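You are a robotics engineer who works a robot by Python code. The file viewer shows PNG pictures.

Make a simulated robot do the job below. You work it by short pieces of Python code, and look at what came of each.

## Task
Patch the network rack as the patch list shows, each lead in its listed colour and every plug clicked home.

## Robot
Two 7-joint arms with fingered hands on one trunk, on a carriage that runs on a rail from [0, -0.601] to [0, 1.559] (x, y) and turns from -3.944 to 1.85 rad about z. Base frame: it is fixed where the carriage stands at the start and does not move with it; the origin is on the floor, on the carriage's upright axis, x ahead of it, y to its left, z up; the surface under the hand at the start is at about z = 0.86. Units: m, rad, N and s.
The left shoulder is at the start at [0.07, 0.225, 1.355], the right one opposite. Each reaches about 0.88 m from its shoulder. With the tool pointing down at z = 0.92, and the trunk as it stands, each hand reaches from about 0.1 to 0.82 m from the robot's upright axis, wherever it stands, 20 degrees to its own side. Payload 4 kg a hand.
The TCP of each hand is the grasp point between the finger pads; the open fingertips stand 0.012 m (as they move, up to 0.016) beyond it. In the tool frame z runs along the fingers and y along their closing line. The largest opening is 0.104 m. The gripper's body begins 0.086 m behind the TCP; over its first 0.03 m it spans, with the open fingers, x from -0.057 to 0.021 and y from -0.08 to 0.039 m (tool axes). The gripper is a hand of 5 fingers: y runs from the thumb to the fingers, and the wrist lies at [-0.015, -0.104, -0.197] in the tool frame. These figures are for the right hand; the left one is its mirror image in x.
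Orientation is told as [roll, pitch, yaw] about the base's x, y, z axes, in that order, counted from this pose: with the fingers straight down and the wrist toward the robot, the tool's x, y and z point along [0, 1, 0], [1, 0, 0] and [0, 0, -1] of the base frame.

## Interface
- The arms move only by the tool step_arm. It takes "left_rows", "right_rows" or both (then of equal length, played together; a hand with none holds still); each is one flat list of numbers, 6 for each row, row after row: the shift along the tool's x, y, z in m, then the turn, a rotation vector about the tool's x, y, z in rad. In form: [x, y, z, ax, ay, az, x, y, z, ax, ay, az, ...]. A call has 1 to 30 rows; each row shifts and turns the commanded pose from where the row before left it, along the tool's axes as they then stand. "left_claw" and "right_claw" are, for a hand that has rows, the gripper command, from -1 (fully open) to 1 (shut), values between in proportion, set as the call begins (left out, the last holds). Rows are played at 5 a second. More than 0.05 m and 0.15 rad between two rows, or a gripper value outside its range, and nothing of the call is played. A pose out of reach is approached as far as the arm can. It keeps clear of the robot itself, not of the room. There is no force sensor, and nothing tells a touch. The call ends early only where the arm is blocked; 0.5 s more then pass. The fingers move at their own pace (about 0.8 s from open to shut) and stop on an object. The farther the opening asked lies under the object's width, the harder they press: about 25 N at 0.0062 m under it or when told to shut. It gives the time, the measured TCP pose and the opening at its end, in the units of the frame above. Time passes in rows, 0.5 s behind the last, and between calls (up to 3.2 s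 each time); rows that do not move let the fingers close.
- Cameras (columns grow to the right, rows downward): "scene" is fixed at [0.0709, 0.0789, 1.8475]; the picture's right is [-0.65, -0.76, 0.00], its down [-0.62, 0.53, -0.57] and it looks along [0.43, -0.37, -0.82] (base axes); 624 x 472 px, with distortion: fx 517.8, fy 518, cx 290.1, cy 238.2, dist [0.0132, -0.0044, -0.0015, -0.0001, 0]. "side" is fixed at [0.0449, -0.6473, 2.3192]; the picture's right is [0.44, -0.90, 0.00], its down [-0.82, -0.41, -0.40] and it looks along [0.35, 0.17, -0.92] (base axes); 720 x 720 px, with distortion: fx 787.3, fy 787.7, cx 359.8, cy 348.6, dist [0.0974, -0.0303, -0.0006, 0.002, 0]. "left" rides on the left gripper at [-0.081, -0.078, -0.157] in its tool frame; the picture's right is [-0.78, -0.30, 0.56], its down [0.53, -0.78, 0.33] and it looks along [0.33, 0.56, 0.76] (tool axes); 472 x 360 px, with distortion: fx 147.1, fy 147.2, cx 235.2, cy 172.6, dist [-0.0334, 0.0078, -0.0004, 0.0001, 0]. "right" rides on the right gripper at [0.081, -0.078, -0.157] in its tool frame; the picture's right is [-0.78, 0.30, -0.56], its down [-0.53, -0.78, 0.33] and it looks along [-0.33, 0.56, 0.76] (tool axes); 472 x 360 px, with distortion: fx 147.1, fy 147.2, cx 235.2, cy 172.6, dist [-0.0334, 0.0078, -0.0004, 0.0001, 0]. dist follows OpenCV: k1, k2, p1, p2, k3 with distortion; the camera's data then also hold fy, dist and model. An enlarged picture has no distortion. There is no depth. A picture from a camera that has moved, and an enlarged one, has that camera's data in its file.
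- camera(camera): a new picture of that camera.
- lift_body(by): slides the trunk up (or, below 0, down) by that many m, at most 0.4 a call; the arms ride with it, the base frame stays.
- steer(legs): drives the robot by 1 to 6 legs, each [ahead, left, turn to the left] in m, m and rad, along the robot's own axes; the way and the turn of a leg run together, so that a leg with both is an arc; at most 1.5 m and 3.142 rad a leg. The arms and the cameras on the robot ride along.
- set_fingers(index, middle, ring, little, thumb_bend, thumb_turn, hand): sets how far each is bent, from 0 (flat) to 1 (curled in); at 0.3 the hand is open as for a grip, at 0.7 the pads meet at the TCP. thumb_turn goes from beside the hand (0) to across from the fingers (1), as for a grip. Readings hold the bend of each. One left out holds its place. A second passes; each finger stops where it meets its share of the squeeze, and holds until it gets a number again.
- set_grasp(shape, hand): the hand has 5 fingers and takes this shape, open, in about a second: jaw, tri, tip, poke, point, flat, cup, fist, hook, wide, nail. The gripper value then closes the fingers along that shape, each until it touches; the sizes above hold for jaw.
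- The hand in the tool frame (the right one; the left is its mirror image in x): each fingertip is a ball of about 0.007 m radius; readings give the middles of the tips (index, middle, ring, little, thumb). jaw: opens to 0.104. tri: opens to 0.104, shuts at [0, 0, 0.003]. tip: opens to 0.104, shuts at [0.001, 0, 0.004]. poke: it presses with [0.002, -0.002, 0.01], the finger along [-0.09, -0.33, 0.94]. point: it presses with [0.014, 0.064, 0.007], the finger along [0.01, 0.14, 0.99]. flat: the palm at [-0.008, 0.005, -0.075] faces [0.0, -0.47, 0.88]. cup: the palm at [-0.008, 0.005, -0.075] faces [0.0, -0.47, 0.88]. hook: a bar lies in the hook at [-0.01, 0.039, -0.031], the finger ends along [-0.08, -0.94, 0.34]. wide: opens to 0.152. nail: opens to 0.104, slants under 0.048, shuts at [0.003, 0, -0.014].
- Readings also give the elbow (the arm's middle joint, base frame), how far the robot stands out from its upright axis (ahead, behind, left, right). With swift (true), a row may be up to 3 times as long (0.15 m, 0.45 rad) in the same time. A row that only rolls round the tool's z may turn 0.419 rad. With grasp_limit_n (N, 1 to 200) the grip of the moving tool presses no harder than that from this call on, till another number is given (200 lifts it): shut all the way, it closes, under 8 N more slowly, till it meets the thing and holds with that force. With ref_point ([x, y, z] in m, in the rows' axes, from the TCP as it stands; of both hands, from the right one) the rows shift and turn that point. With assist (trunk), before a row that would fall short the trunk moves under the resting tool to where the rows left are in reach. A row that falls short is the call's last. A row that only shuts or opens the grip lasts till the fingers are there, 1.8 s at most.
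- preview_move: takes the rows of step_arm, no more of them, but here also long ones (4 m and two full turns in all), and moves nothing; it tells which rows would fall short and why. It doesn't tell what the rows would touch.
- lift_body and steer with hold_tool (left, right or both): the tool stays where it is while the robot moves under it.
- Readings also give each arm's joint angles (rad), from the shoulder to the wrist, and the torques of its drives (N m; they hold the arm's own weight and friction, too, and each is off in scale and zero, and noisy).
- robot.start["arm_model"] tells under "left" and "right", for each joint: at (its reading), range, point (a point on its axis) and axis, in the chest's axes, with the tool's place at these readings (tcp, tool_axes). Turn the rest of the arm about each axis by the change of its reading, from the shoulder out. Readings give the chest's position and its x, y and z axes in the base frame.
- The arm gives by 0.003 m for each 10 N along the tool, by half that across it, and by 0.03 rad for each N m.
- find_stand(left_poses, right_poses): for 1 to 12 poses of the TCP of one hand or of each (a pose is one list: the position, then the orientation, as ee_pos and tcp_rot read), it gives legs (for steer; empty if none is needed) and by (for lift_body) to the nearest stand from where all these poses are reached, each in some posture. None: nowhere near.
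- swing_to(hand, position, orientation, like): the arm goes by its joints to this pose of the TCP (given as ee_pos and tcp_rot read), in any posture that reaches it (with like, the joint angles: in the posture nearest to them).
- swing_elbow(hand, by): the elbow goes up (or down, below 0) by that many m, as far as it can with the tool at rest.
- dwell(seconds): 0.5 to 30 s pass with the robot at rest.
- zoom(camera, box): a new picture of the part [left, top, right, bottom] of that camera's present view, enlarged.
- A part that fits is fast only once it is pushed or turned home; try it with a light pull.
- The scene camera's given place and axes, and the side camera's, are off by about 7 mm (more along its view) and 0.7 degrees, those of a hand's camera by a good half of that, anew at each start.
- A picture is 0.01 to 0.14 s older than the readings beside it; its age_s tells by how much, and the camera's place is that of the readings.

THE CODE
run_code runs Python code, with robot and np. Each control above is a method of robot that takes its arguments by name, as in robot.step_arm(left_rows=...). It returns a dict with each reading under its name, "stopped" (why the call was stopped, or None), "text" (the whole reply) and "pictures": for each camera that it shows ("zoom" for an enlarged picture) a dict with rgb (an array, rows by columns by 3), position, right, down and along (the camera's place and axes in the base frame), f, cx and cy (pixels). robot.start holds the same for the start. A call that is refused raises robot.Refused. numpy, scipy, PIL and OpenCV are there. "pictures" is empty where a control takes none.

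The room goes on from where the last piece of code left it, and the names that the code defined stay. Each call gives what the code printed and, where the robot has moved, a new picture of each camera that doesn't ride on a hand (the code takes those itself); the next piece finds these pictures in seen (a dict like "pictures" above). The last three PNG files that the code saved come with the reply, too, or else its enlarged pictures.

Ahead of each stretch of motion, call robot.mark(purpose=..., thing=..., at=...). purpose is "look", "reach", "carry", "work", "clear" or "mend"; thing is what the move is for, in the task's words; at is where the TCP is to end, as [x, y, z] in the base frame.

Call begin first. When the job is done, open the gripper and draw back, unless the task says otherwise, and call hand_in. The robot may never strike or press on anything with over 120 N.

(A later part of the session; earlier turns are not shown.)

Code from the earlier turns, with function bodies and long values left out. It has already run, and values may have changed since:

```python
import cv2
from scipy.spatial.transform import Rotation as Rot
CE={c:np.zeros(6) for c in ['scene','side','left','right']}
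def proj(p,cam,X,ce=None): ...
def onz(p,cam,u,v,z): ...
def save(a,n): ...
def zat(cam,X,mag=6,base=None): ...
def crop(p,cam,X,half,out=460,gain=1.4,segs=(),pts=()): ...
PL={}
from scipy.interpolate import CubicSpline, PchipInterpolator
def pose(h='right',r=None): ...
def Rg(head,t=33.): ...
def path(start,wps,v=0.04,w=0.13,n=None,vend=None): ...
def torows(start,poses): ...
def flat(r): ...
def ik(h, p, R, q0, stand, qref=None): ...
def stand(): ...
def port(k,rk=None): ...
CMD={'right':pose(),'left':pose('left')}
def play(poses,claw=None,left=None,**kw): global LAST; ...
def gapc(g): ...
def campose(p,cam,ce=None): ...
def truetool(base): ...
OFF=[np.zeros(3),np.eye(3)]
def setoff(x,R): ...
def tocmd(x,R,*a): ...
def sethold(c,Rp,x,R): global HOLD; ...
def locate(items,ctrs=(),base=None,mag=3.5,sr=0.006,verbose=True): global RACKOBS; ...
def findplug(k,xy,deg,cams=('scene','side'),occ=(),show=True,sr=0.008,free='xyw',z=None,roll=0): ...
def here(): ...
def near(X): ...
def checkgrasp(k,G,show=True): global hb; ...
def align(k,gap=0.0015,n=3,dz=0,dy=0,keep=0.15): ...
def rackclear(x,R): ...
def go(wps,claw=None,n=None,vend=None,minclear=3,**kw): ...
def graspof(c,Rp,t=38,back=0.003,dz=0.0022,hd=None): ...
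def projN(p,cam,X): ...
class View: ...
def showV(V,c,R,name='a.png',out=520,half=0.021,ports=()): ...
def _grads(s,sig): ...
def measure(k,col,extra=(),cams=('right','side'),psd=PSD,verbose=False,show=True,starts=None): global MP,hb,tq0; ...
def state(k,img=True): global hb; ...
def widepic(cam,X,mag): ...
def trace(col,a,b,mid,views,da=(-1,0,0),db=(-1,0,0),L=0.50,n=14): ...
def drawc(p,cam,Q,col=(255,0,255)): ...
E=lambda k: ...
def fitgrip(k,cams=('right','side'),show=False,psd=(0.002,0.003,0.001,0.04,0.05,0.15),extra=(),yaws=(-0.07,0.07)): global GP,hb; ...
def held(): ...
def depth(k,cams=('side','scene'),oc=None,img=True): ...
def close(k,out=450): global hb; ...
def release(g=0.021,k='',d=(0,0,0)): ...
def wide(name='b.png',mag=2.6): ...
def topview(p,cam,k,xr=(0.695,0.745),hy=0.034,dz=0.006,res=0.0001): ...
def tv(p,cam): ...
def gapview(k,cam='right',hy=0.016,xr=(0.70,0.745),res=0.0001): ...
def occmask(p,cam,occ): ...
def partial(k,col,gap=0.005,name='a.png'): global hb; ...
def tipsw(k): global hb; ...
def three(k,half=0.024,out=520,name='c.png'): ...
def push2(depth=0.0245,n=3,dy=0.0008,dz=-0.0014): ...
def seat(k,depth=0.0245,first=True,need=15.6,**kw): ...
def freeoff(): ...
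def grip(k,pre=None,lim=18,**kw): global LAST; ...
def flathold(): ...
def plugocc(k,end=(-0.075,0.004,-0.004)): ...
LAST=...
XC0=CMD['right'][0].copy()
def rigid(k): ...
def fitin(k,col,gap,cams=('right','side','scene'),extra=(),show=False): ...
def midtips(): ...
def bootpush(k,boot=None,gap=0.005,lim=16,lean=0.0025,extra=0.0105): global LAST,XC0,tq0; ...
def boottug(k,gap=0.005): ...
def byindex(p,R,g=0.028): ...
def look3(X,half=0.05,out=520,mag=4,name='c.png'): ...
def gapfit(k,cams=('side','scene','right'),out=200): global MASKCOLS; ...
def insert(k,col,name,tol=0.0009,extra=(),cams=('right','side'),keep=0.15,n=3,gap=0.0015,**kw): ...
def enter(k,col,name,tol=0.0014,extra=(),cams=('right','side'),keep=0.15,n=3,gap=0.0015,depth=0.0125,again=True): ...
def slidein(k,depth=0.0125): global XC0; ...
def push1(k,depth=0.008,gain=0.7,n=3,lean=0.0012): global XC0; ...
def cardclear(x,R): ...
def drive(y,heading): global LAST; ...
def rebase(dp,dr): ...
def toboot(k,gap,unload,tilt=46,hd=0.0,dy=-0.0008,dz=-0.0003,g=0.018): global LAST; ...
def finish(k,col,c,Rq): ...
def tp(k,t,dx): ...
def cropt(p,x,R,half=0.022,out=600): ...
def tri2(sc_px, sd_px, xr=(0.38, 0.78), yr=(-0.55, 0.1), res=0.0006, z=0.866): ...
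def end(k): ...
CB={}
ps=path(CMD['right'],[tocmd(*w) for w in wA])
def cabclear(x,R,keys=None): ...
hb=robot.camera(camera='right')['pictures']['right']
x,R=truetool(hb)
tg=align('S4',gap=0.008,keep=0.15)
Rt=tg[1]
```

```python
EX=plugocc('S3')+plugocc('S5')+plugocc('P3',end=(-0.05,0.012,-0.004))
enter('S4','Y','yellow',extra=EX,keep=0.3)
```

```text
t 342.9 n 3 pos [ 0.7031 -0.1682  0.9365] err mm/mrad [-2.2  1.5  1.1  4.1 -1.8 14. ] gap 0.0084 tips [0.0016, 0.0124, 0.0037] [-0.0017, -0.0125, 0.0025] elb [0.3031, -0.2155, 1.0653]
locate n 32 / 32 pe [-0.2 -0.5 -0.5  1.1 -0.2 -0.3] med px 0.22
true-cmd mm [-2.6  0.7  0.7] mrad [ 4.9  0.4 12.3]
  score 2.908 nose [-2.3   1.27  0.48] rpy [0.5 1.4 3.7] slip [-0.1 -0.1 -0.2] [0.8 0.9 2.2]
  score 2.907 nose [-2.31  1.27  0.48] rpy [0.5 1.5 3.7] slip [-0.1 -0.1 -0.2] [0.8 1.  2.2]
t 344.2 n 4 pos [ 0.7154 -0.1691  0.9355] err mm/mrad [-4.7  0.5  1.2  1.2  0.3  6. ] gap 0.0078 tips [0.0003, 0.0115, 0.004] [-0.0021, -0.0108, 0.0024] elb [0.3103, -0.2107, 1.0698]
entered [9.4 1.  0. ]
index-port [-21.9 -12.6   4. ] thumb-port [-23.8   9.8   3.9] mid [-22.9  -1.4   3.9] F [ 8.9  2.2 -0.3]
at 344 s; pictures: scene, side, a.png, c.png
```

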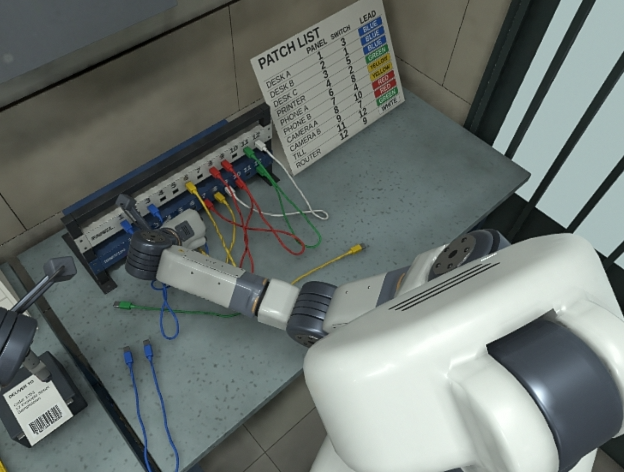

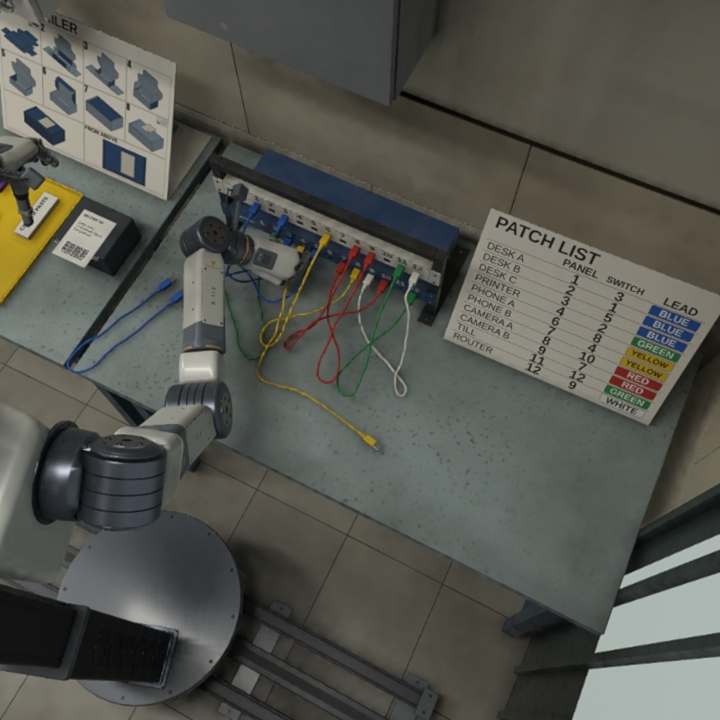

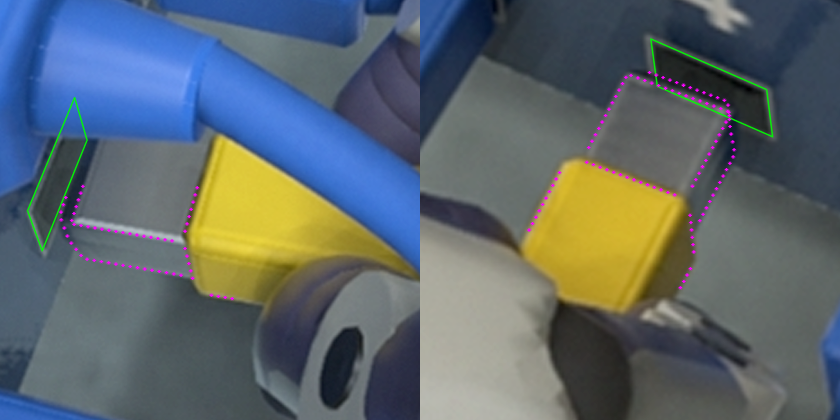

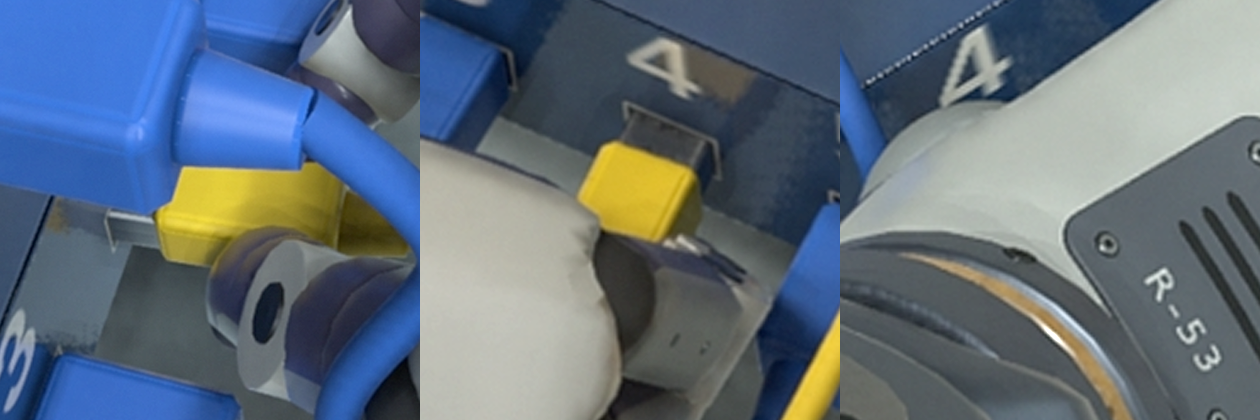

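```python
sc,c,Rq=fitin('S4','Y',0.006,cams=('right','side'),extra=EX,show=True)
```

```text
score 3.37 gap 10.9 rpy [-0.   4.8  1.8] boot-port [-42.2  -0.4   3.2]
at 344 s; pictures: a.png
```

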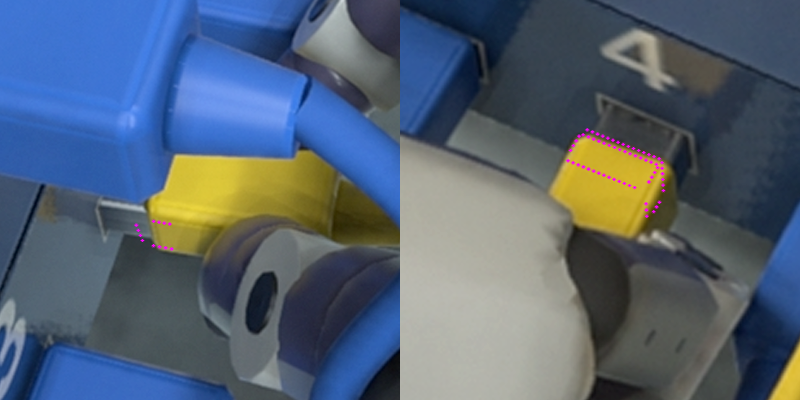

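```python
robot.mark(purpose='work',thing='press yellow plug home in switch port 4',at=(port('S4')+[-0.037,0,0.002]).tolist())
toboot('S4',0.005,unload=XC0+[0.0085,0,-0.0003],tilt=48,dy=-0.001,dz=-0.0005)
three('S4',half=0.028,out=420)
sc,c,Rq=fitin('S4','Y',0.005,cams=('right','side'),extra=EX,show=True)
```

```text
t 345.4 n 3 pos [ 0.7133 -0.17    0.9359] err mm/mrad [-2.8  0.6  1.1  1.1 -1.6 11. ] gap 0.0168 tips [0.0001, 0.0155, 0.0032] [0.0001, -0.0161, 0.0038] elb [0.3117, -0.2188, 1.0677]
t 346.7 n 4 pos [ 0.6956 -0.1698  0.932 ] err mm/mrad [-3.4  1.4  1.6  3.  -4.2  3.8] gap 0.0179 tips [0.0001, 0.0155, 0.0032] [-0.0003, -0.0187, 0.003] elb [0.2764, -0.2536, 1.0465]
index-port [-39.  -17.5   0.8] thumb-port [-39.5  16.7   0.8] mid [-39.3  -0.4   0.8] F [ 2.  -1.3 -2. ]
score 3.62 gap 5.1 rpy [-0.4  0.2  2.6] boot-port [-36.6  -1.8   0.3]
at 347 s; pictures: scene, side, c.png, a.png
```

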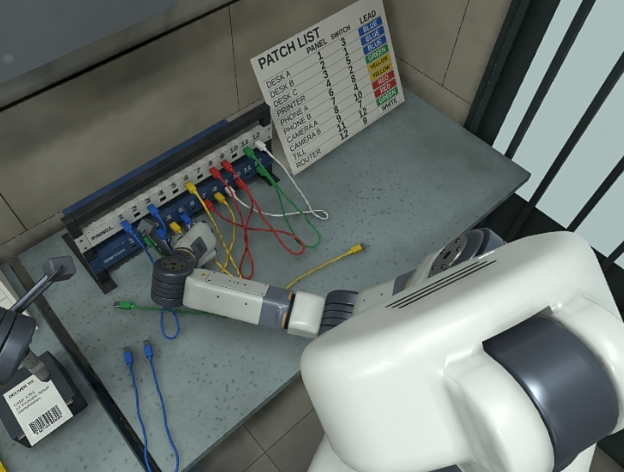

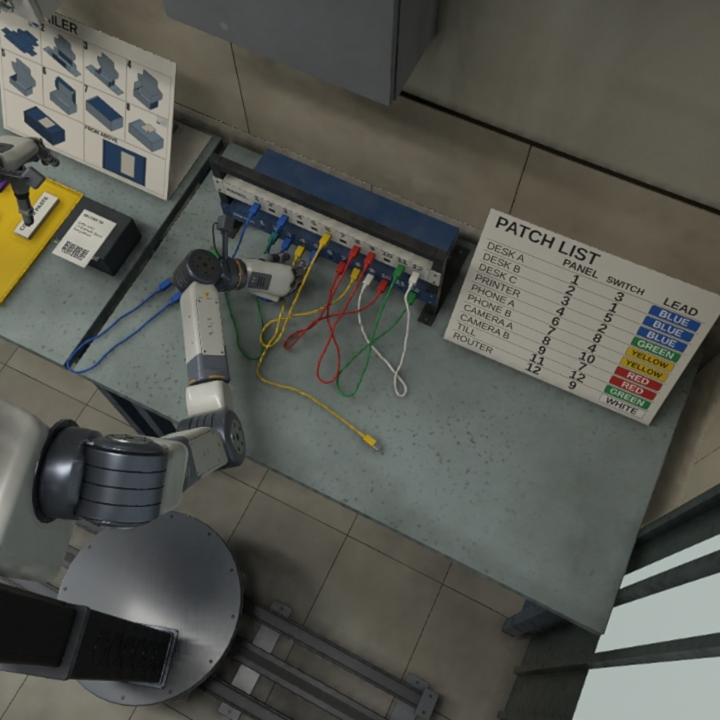

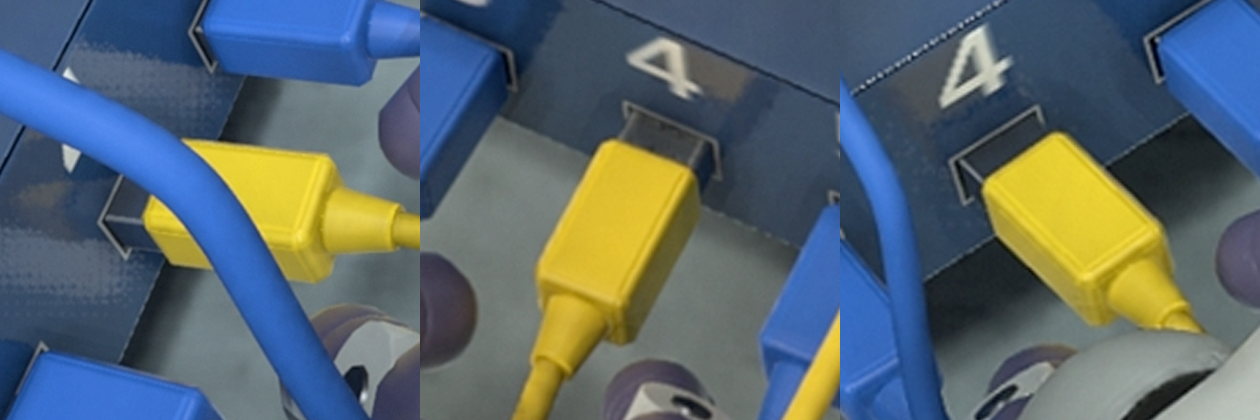

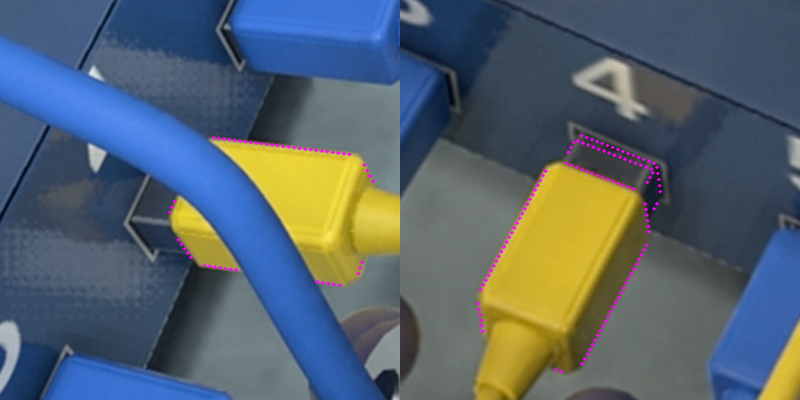

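```python
finish('S4','Y',c,Rq)
```

```text
adjust [ 3.1  0.  -0.5]
t 347.3 n 1 pos [ 0.7001 -0.1703  0.9302] err mm/mrad [-2.1  0.9  0.3  3.  -2.2  3.8] gap 0.0155 tips [0.0001, 0.0155, 0.0032] [-0.0003, -0.0177, 0.0033] elb [0.2811, -0.2495, 1.0499]
t 348.7 n 1 pos [ 0.6993 -0.1709  0.9296] err mm/mrad [-2.9  0.3 -0.3  3.  -2.2  1.8] gap 0.0002 tips [0.001, 0.0076, 0.0054] [0.0002, -0.0087, 0.0033] elb [0.2793, -0.2487, 1.0496]
index-port [-34.2  -9.9  -1.5] thumb-port [-36.4   6.4  -0.6] mid [-35.3  -1.8  -1. ] F [0. 0. 0.]
t 350.0 n 4 pos [ 0.7065 -0.1688  0.9299] err mm/mrad [-11.3  -2.2   0.8   0.    6.8   0.8] gap 0.0002 tips [0.001, 0.0076, 0.0054] [-0.0009, -0.0068, 0.0025] elb [0.2878, -0.2411, 1.0533]
index-port [-27.7  -7.5  -1.8] thumb-port [-31.    6.9  -1.3] mid [-29.3  -0.3  -1.6] F [23.7  3.1 -1.8]
t 350.7 n 2 pos [ 0.7047 -0.1684  0.9302] err mm/mrad [ 1.1  0.7 -0.7  3.  -1.2  6.8] gap 0.0002 tips [0.001, 0.0076, 0.0054] [0.0003, -0.0073, 0.003] elb [0.2814, -0.2444, 1.048]
index-port [-29.7  -7.4  -1.1] thumb-port [-32.    7.5   0. ] mid [-30.8   0.1  -0.5] F [-4.9  0.6  0.8]
at 351 s; pictures: scene, side, c.png, s.png
```

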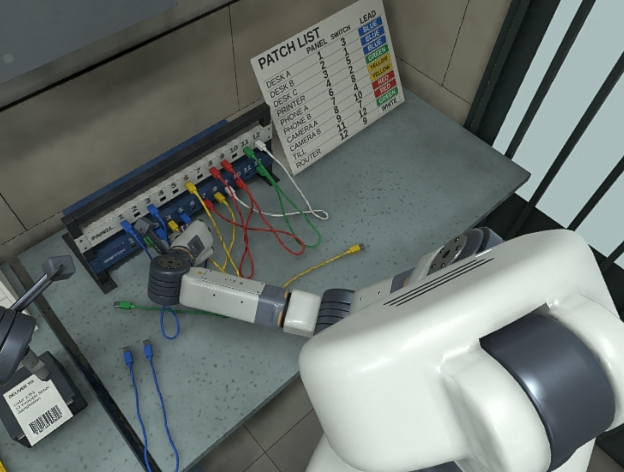

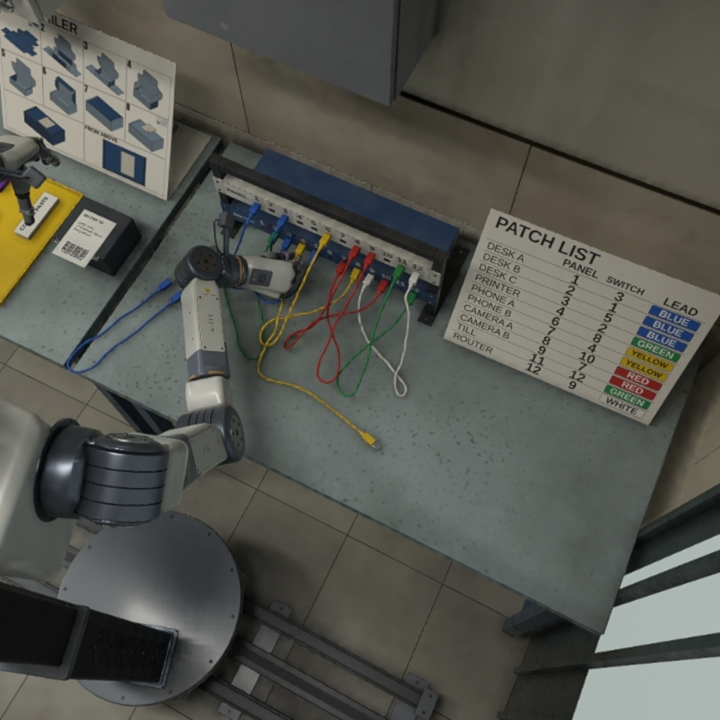

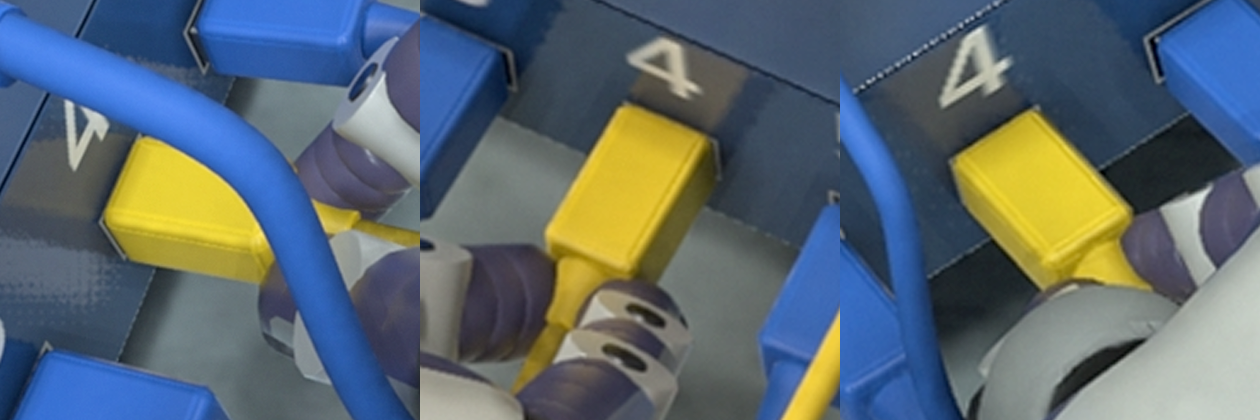

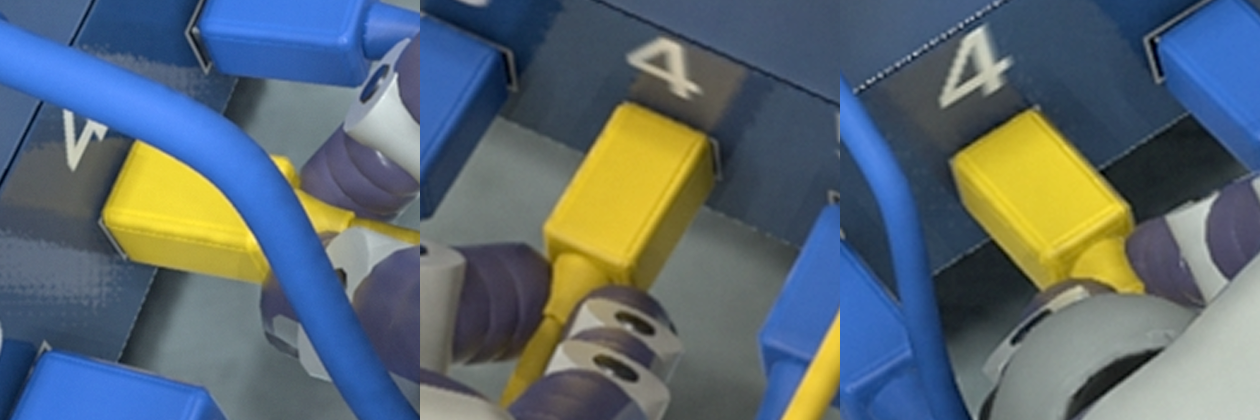

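```python
MASKCOLS=''
X=onz(seen['side'],'side',369,440,0.868); X2=onz(seen['side'],'side',345,418,0.863); d=X-X2; print(X,np.degrees(np.arctan2(d[1],d[0])))
findplug('Y4',X[:2],np.degrees(np.arctan2(d[1],d[0])))
c,Rp=PL['Y4']; h=np.arctan2(Rp[1,0],Rp[0,0])
q0=np.array([0.5,0.1,1.5,1.4,-1.5,-1.3,2.5])
for st in [(0.05,0.5),(0.1,0.5),(0.15,0.5),(0.2,0.5),(0.05,0.7),(0.1,0.7),(0.15,0.7),(0.2,0.7),(0.25,0.7),(0.15,0.9),(0.25,0.9)]:
    out=[]
    for dh in(0,7,14):
        G,RG=graspof(c,Rp,t=38,back=0.0055,hd=h+np.radians(dh)); q,e,m,el=ik('right',G,RG,q0,st+(1.356,)); out.append('%d: %.2f %s%s'%(dh,m,np.round(q[[1,3,5,6]],2),'!' if e>0.002 else ''))
    print(st,' '.join(out))
```

```text
[ 0.447 -0.462  0.868] -108.10579901237307
Y4 score 0.94 [ 0.4484 -0.4612  0.8658] rpy [   0.     0.  -105.2] [86, 81] 0.094
(0.05, 0.5) 0: 0.22 [ 0.26  1.08 -1.5   2.79] 7: 0.32 [ 0.18  1.18 -1.43  2.68] 14: 0.43 [ 0.11  1.27 -1.35  2.57]
(0.1, 0.5) 0: 0.21 [ 0.4   0.92 -1.51  2.79] 7: 0.33 [ 0.32  1.04 -1.43  2.67] 14: 0.44 [ 0.24  1.15 -1.35  2.56]
(0.15, 0.5) 0: 0.16 [ 0.56  0.69 -1.53  2.84] 7: 0.30 [ 0.47  0.86 -1.44  2.7 ] 14: 0.43 [ 0.39  0.99 -1.35  2.57]
(0.2, 0.5) 0: 0.00 [ 0.88  0.15 -1.54  3.  ]! 7: 0.21 [ 0.66  0.57 -1.46  2.79] 14: 0.38 [ 0.55  0.77 -1.36  2.63]
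(0.05, 0.7) 0: 0.29 [ 0.42  1.1  -1.49  2.71] 7: 0.40 [ 0.34  1.2  -1.41  2.6 ] 14: 0.51 [ 0.27  1.3  -1.32  2.5 ]
(0.1, 0.7) 0: 0.27 [ 0.55  0.93 -1.5   2.73] 7: 0.39 [ 0.47  1.05 -1.42  2.61] 14: 0.51 [ 0.39  1.16 -1.33  2.49]
(0.15, 0.7) 0: 0.20 [ 0.7   0.67 -1.53  2.81] 7: 0.34 [ 0.6   0.84 -1.44  2.66] 14: 0.48 [ 0.52  0.98 -1.35  2.53]
(0.2, 0.7) 0: 0.01 [ 0.91  0.26 -1.54  2.99]! 7: 0.21 [ 0.78  0.5  -1.46  2.79] 14: 0.40 [ 0.67  0.72 -1.36  2.61]
(0.25, 0.7) 0: 0.15 [ 0.94  0.33 -1.43  2.85]! 7: 0.19 [ 0.9   0.33 -1.4   2.81]! 14: 0.10 [ 0.97  0.14 -1.3   2.88]!
(0.15, 0.9) 0: 0.13 [ 0.78  0.49 -1.57  2.88] 7: 0.31 [ 0.68  0.72 -1.49  2.69] 14: 0.45 [ 0.59  0.88 -1.41  2.55]
(0.25, 0.9) 0: 0.19 [ 0.85  0.4  -1.45  2.81]! 7: 0.00 [ 0.98  0.03 -1.32  2.92]! 14: 0.00 [ 0.96  0.03 -1.22  2.86]!
at 351 s; pictures: p.png
```

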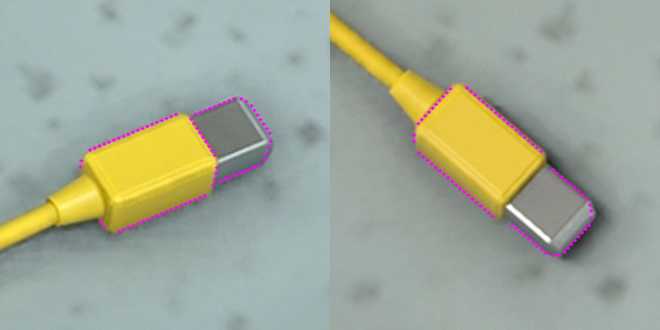

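```python
release(0.016,'in switch port 4',d=(0.0015,0,0))
freeoff(); x,R=here()
go([(x+[-0.018,-0.005,0.028],Rg(0,47),0.018),(np.array([0.645,-0.192,1.02]),Rg(0,43),0.028),(np.array([0.575,-0.27,1.06]),Rg(-0.35,38))],minclear=3)
hb=robot.camera(camera='right')['pictures']['right']; locate([],near(port('P7')),hb); wide()
findplug('Y4',PL['Y4'][0][:2],-105)
```

```text
t 352.2 n 1 pos [ 0.7025 -0.1676  0.9307] err mm/mrad [-2.6  1.5 -0.2  3.  -1.2  8.8] gap 0.0168 tips [0.0, 0.0149, 0.0047] [-0.0003, -0.0157, 0.0025] elb [0.2815, -0.2463, 1.0476]
t 355.5 n 10 pos [ 0.5719 -0.2707  1.0623] err mm/mrad [-2.3  0.8  2.3  3.   0.7  8.8] gap 0.017 tips [0.0, 0.0149, 0.0047] [-0.0003, -0.0157, 0.0025] elb [0.2369, -0.2357, 1.034]
locate n 60 / 60 pe [-0.3 -0.2  1.3 -0.6  0.4 -1.9] med px 0.1
Y4 score 0.94 [ 0.4485 -0.4612  0.8658] rpy [   0.     0.  -105.2] [86, 81] 0.107
at 356 s; pictures: scene, side, b.png, p.png
```

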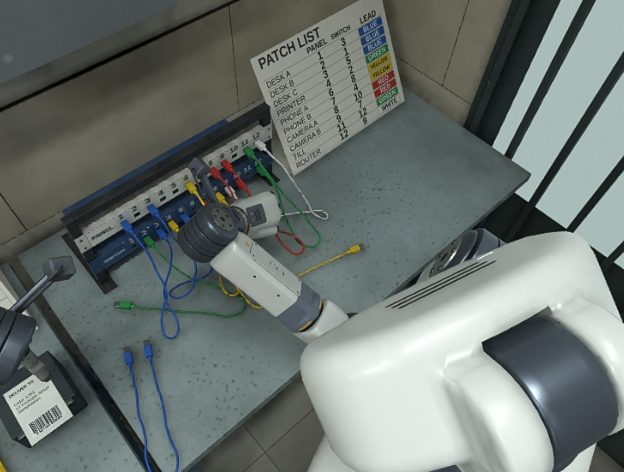

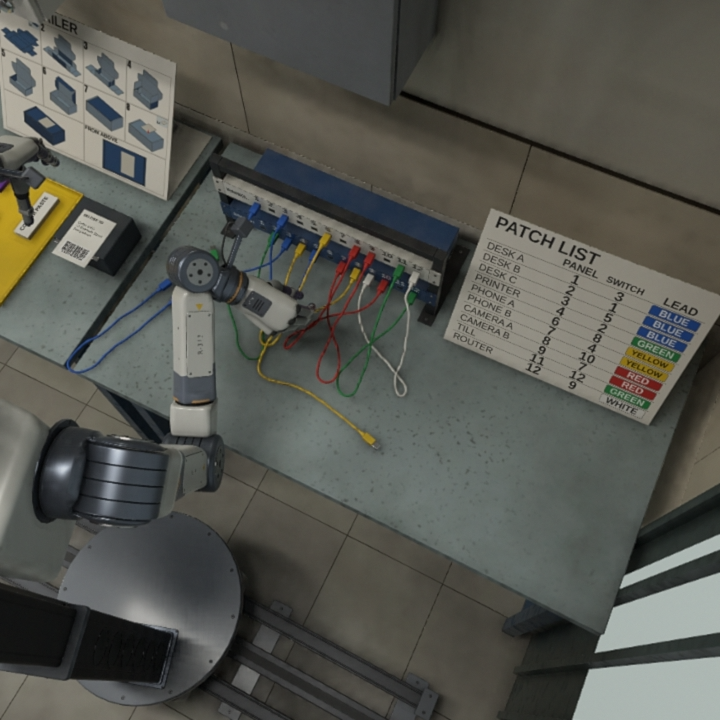

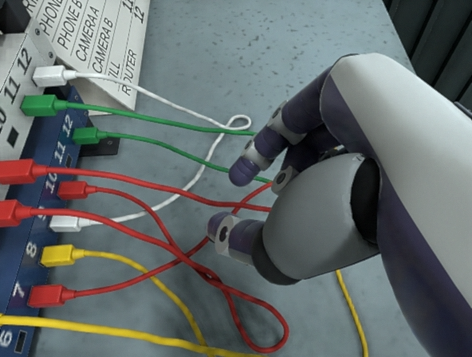

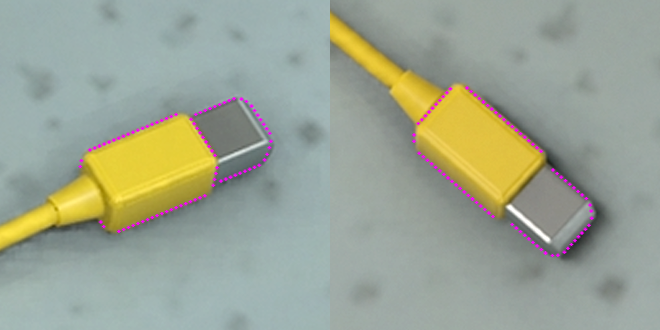

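```python
c,Rp=PL['Y4']; h=np.arctan2(Rp[1,0],Rp[0,0]); G,RG=graspof(c,Rp,t=38,back=0.0055,hd=h+np.radians(5))
robot.mark(purpose='reach',thing='yellow lead second plug',at=G.tolist())
def drive2(y,heading):
    global LAST
    y0,h0,_=stand(); d=y-y0
    r=robot.steer(legs=[[d*np.sin((h0+heading)/2),d*np.cos((h0+heading)/2),heading-h0]],hold_tool='right')
    LAST=r; print(r['text'][:300].split('\n')[0:2],r['stopped'],r['robot x, y, heading'],r['clock'])
    CMD['right']=pose(); CMD['left']=pose('left'); print(CMD['right'][0],CMD['left'][0],LAST['right_joint angles'])
drive2(0.10,0.6)
hb=robot.camera(camera='right')['pictures']['right']; locate([],near(port('P9')),hb); x,R=truetool(hb); setoff(x,R)
```

```text
['clock: 360.2', 'left_ee_pos: [0.4041, 0.4956, 1.1985]'] None [0.0018, 0.1017, 0.599] 360.2
[ 0.5718 -0.2711  1.0622] [0.4041 0.4956 1.1985] [-0.134, 0.251, 0.74, 2.18, -0.531, -1.796, 1.824]
locate n 63 / 63 pe [-1.2  0.1 -0.1 -1.1 -0.6 -0.6] med px 0.07
true-cmd mm [ 0.1 -0.3 -0.2] mrad [ 0.  -0.4  1.4]
at 360 s; pictures: scene, side, 2679_zoom.png, 2680_zoom.png, 2681_zoom.png
```

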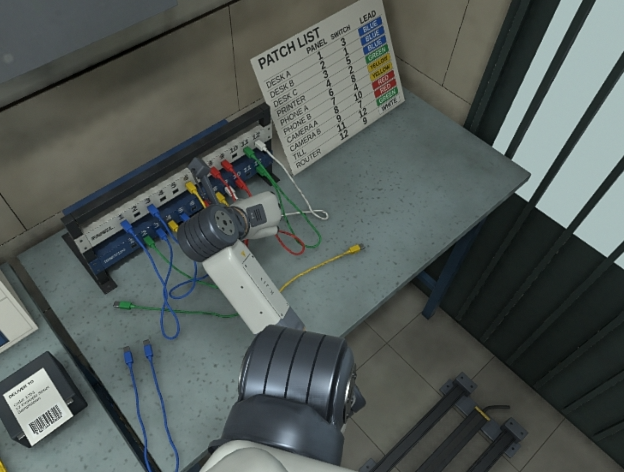

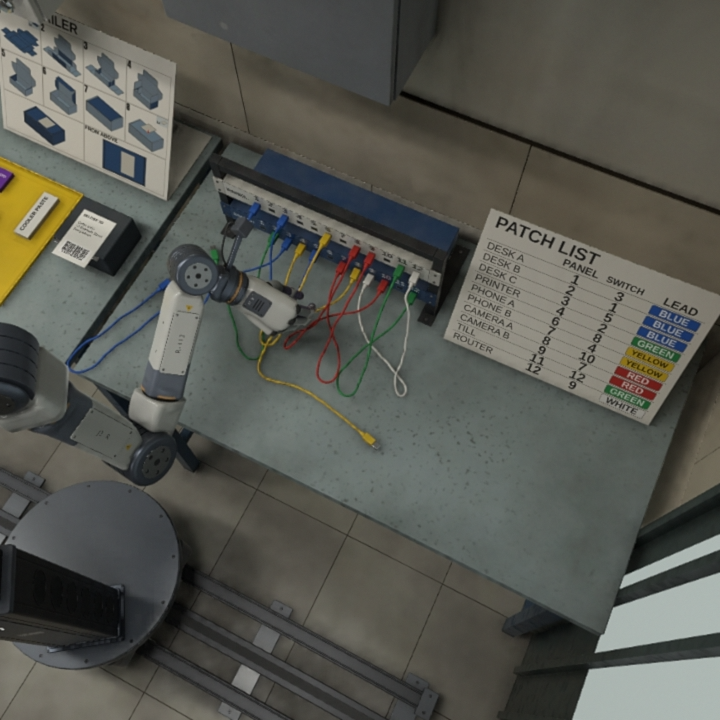

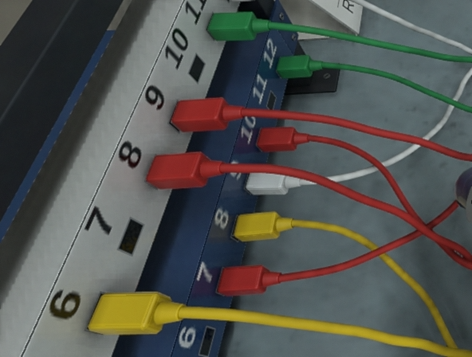

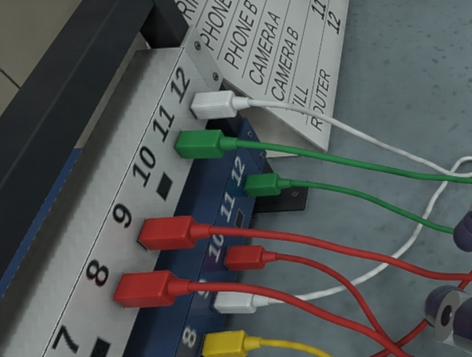

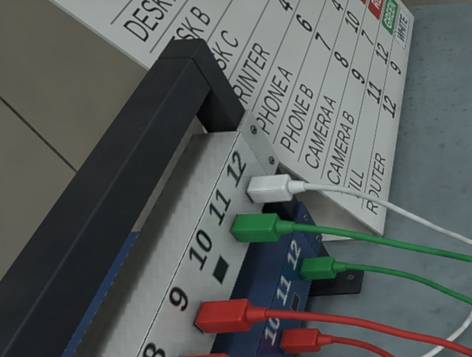

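```python
vw=[(zat(cam,np.array([0.60,-0.36,0.93]),2.2 if cam=='scene' else 3.2),cam) for cam in('scene','side')]
CB['red2']=np.array(CubicSpline([0,1,2,3,4,5],[end('P9'),(0.62,-0.325,0.985),(0.54,-0.32,0.945),(0.496,-0.338,0.922),(0.54,-0.36,0.915),(0.62,-0.29,0.91)])(np.linspace(0,5,60)))
CB['grnB']=np.array(CubicSpline([0,1,2,3,4,5],[end('P11'),(0.62,-0.392,0.975),(0.54,-0.402,0.93),(0.495,-0.384,0.905),(0.55,-0.362,0.90),(0.63,-0.39,0.91)])(np.linspace(0,5,60)))
OFF[0]=np.array([0,0.0005,0.0]); OFF[1]=np.eye(3)
wps=[(np.array([0.52,-0.36,1.04]),Rg(-0.95,38)),(np.array([0.462,-0.44,0.96]),Rg(-1.6,38),0.035),(G+[0.001,0.002,0.022],RG,0.02)]
ps=path(CMD['right'],[tocmd(*w) for w in wps]); print(len(ps),min(cardclear(*p) for p in ps),min(rackclear(*p) for p in ps))
print(robot.preview_move(right_rows=flat(torows(CMD['right'],ps+[(G,RG)])))['text'])
for p in ps[::2]+[(G,RG)]: print(np.round(p[0],3),{k:v for k,v in cabclear(*p).items() if v<40})
save(np.zeros((8,8,3),np.uint8),'z.png')
```

```text
15 204.6 (106.4, 12)
every row is in reach
right fingertips at the last pose, as now bent (base frame): [[0.434, -0.453, 0.867], [0.46, -0.419, 0.902], [0.466, -0.402, 0.899], [0.469, -0.39, 0.897], [0.465, -0.458, 0.868]]
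[ 0.567 -0.28   1.062] {}
[ 0.547 -0.317  1.056] {}
[ 0.525 -0.353  1.043] {}
[ 0.503 -0.386  1.025] {}
[ 0.48  -0.418  0.997] {}
[ 0.461 -0.441  0.957] {}
[ 0.454 -0.45   0.92 ] {'red2': 35, 'grnB': 34}
[ 0.451 -0.451  0.893] {'red2': 12, 'grnB': 19}
[ 0.45  -0.453  0.871] {'red2': -6, 'grnB': 7}
at 360 s; pictures: scene, side, z.png
```

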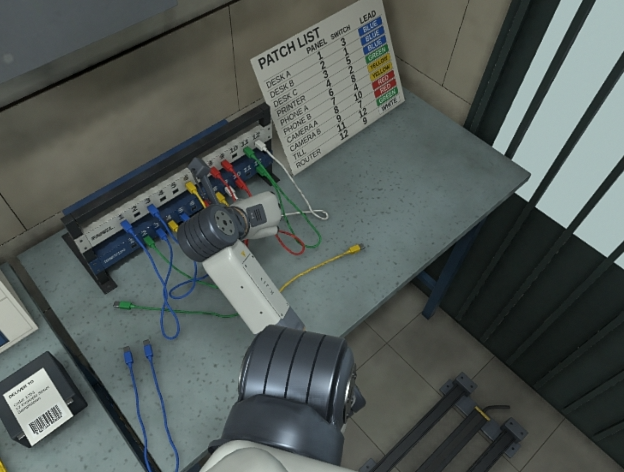

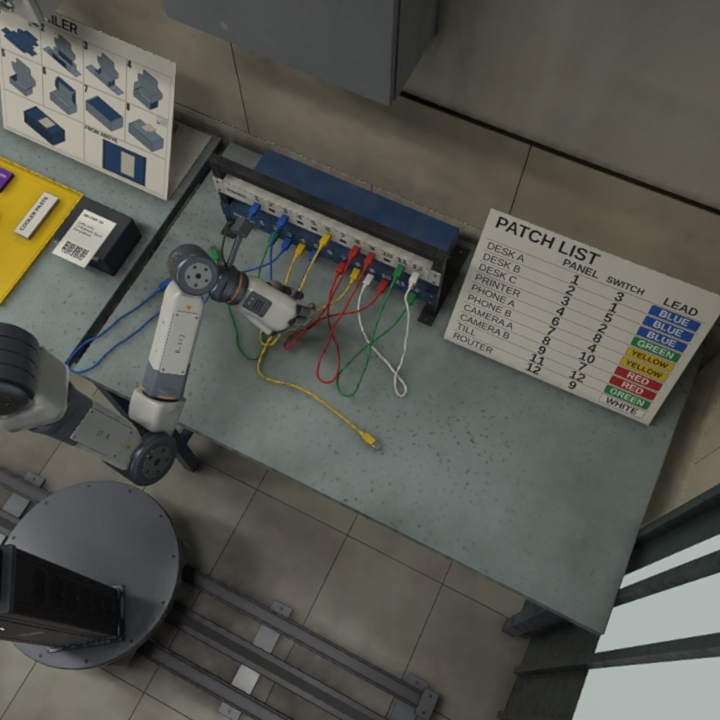

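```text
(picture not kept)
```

```python
play(ps,claw=gapc(0.028))
x,R=checkgrasp('Y4',G)
```

```text
t 363.5 n 15 pos [ 0.4514 -0.4504  0.8924] err mm/mrad [ 0.5  1.1 -0.4  5.1 -0.9  2.2] gap 0.0281 tips [0.0002, 0.021, 0.0037] [0.0, -0.022, 0.0033] elb [0.3683, -0.102, 1.0723]
locate n 0 / 0 pe [0. 0. 0. 0. 0. 0.] med px None
true-cmd mm [ 1.6 -0.5  1.3] mrad [ 2.6 -0.6  2.4]
true-target mm [ 2.6  1.  23.3]
at 364 s; pictures: scene, side, a.png
```

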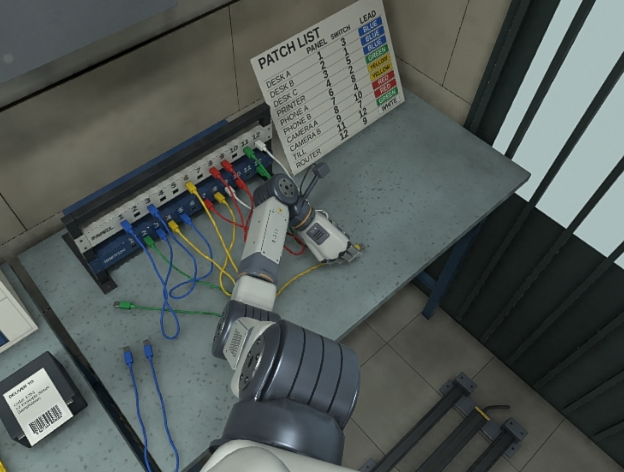

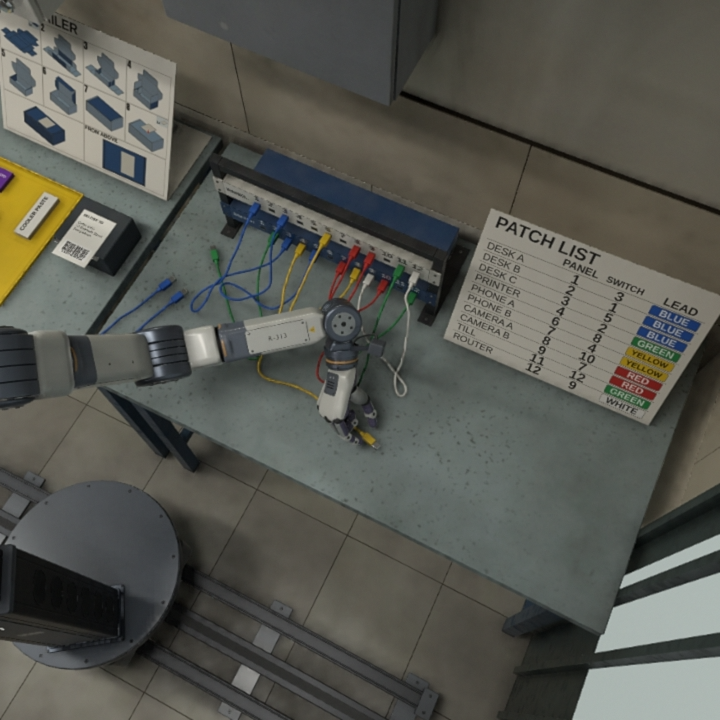

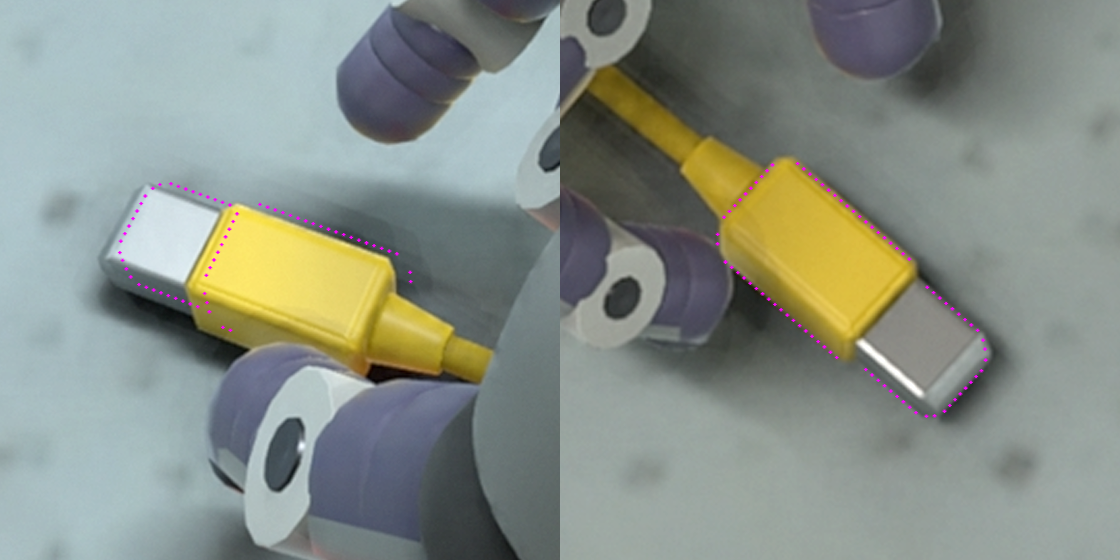

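```python
OFF[0]=np.array([0.0005,0.0012,0.0008]); OFF[1]=Rot.from_rotvec([0.004,-0.001,0.002]).as_matrix()
go([(G,RG,0.012)],n=3)
x,R=grip('Y4',lim=18,show=True)
x0,R0=pose(); print('raw',x0,'G',G)
```

```text
t 364.6 n 3 pos [ 0.4496 -0.4546  0.8719] err mm/mrad [ 0.2 -0.4  1.9 -4.8 -0.4  4.2] gap 0.0288 tips [0.0002, 0.021, 0.0037] [0.0012, -0.0221, 0.0031] elb [0.3637, -0.1065, 1.0703]
t 365.4 n 1 pos [ 0.4502 -0.4557  0.8722] err mm/mrad [ 0.8 -1.5  2.2 -4.8 -0.4  4.2] gap 0.0153 tips [0.001, 0.0152, 0.0041] [0.0019, -0.0148, 0.003] elb [0.365, -0.1072, 1.0712]
settled 0.0065 [0.0008, 0.0106, 0.0042] [0.0022, -0.0135, 0.0044]
locate n 0 / 0 pe [0. 0. 0. 0. 0. 0.] med px None
grip score 2.69 plug [ 0.4488 -0.4625  0.8673] rpy [   0.9    1.2 -105.1] in tool [ 0.002  -0.0014  0.008 ] yaw vs hand -5.0
raw [ 0.4503 -0.4557  0.8724] G [ 0.4499 -0.453   0.8708]
at 366 s; pictures: scene, side, g.png
```

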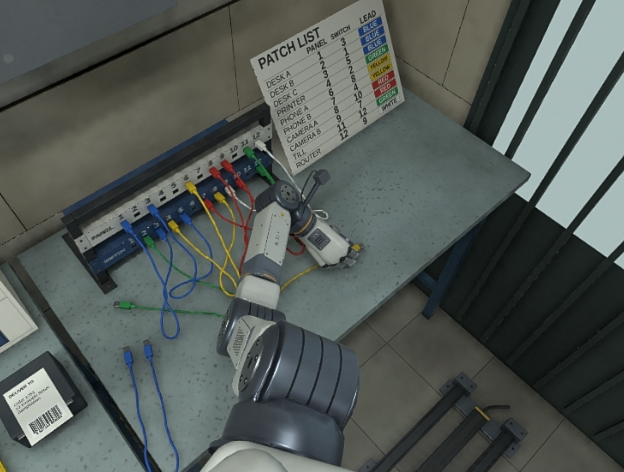

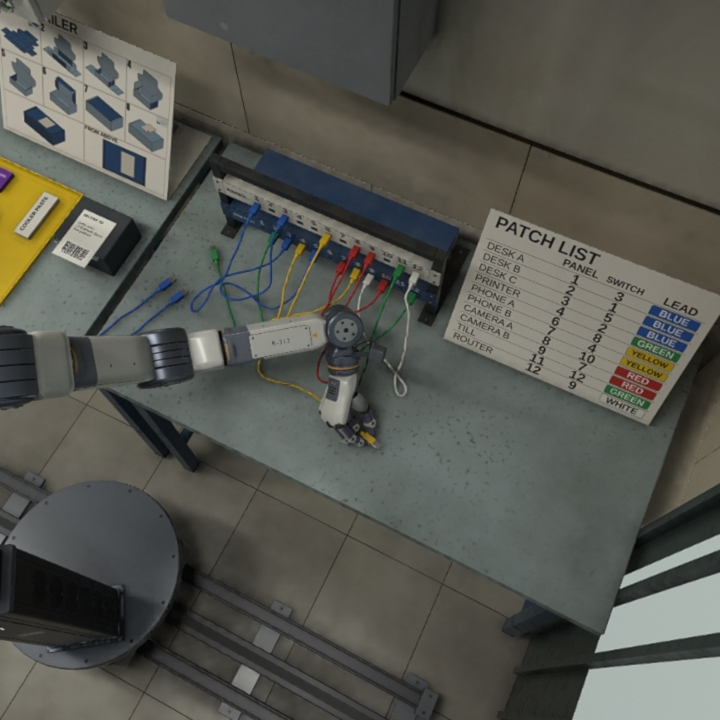

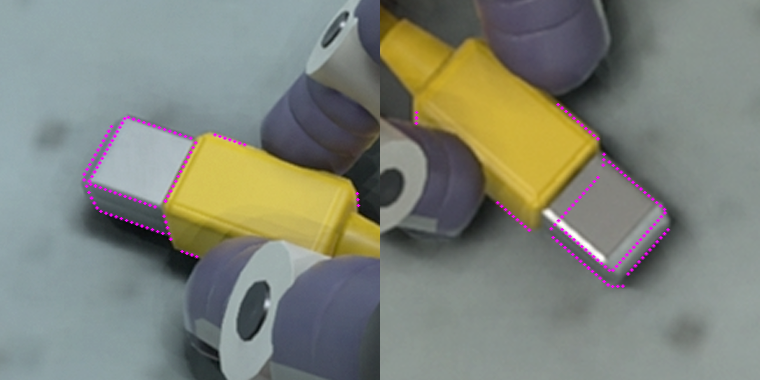

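```python
a=cropt(MP['vs'][0][0],MP['x'],MP['R']); b=cropt(GP['vs'][0][0],GP['x'],GP['R'])
X=np.array([0.449,-0.458,0.868]); ims=[b]
for cam in('side','scene'):
    q=zat(cam,X); Rc,t=campose(q,cam); ims.append(crop(q,cam,X,0.022*q['f']/((X-t)@Rc[:,2]),600))
save(np.hstack(ims),'a.png'); print(LAST['right_bend'],LAST['right_finger_gap'])
```

```text
[0.66, 0.93, 0.96, 0.97, 0.67, 1.0] 0.0065
at 366 s; pictures: a.png
```

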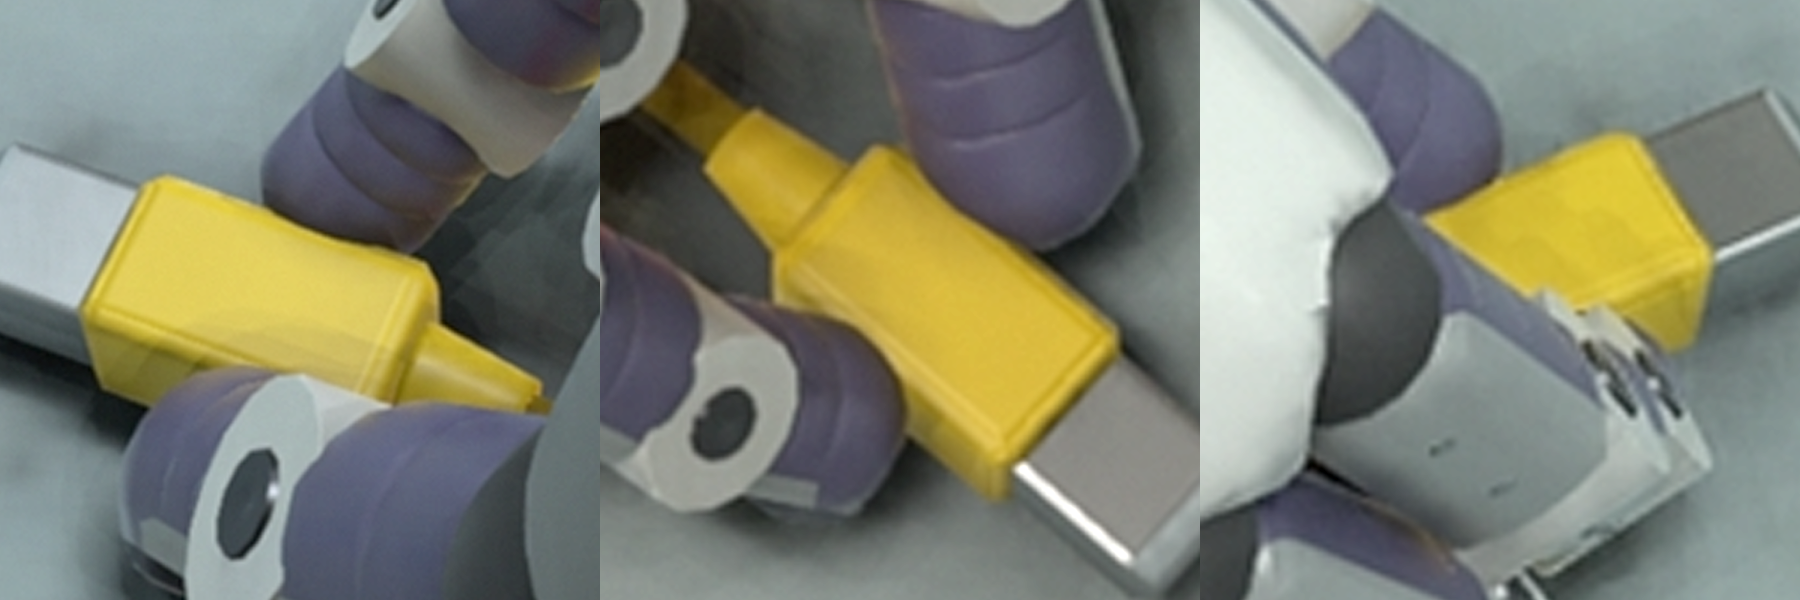

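```python
print(LAST['right_fingertips'])
X=np.array([0.48,-0.40,0.89]); ims=[]
for cam in('side','scene'):
    q=zat(cam,X,4); Rc,t=campose(q,cam); ims.append(crop(q,cam,X,0.09*q['f']/((X-t)@Rc[:,2]),600))
p=robot.camera(camera='right')['pictures']['right']; ims.append(cv2.resize(p['rgb'],(787,600),interpolation=cv2.INTER_CUBIC))
save(np.hstack(ims),'a.png')
pl=robot.camera(camera='left')['pictures']['left']; print(proj(pl,'left',X) if 'left' in CE else 'no CE')
```

```text
[[0.0008, 0.0106, 0.0042], [-0.008, -0.004, -0.0476], [-0.0254, -0.0076, -0.0566], [-0.0359, -0.0084, -0.0613], [0.0022, -0.0135, 0.0044]]
[-326343.0836  -23506.0866]
at 366 s; pictures: a.png
```

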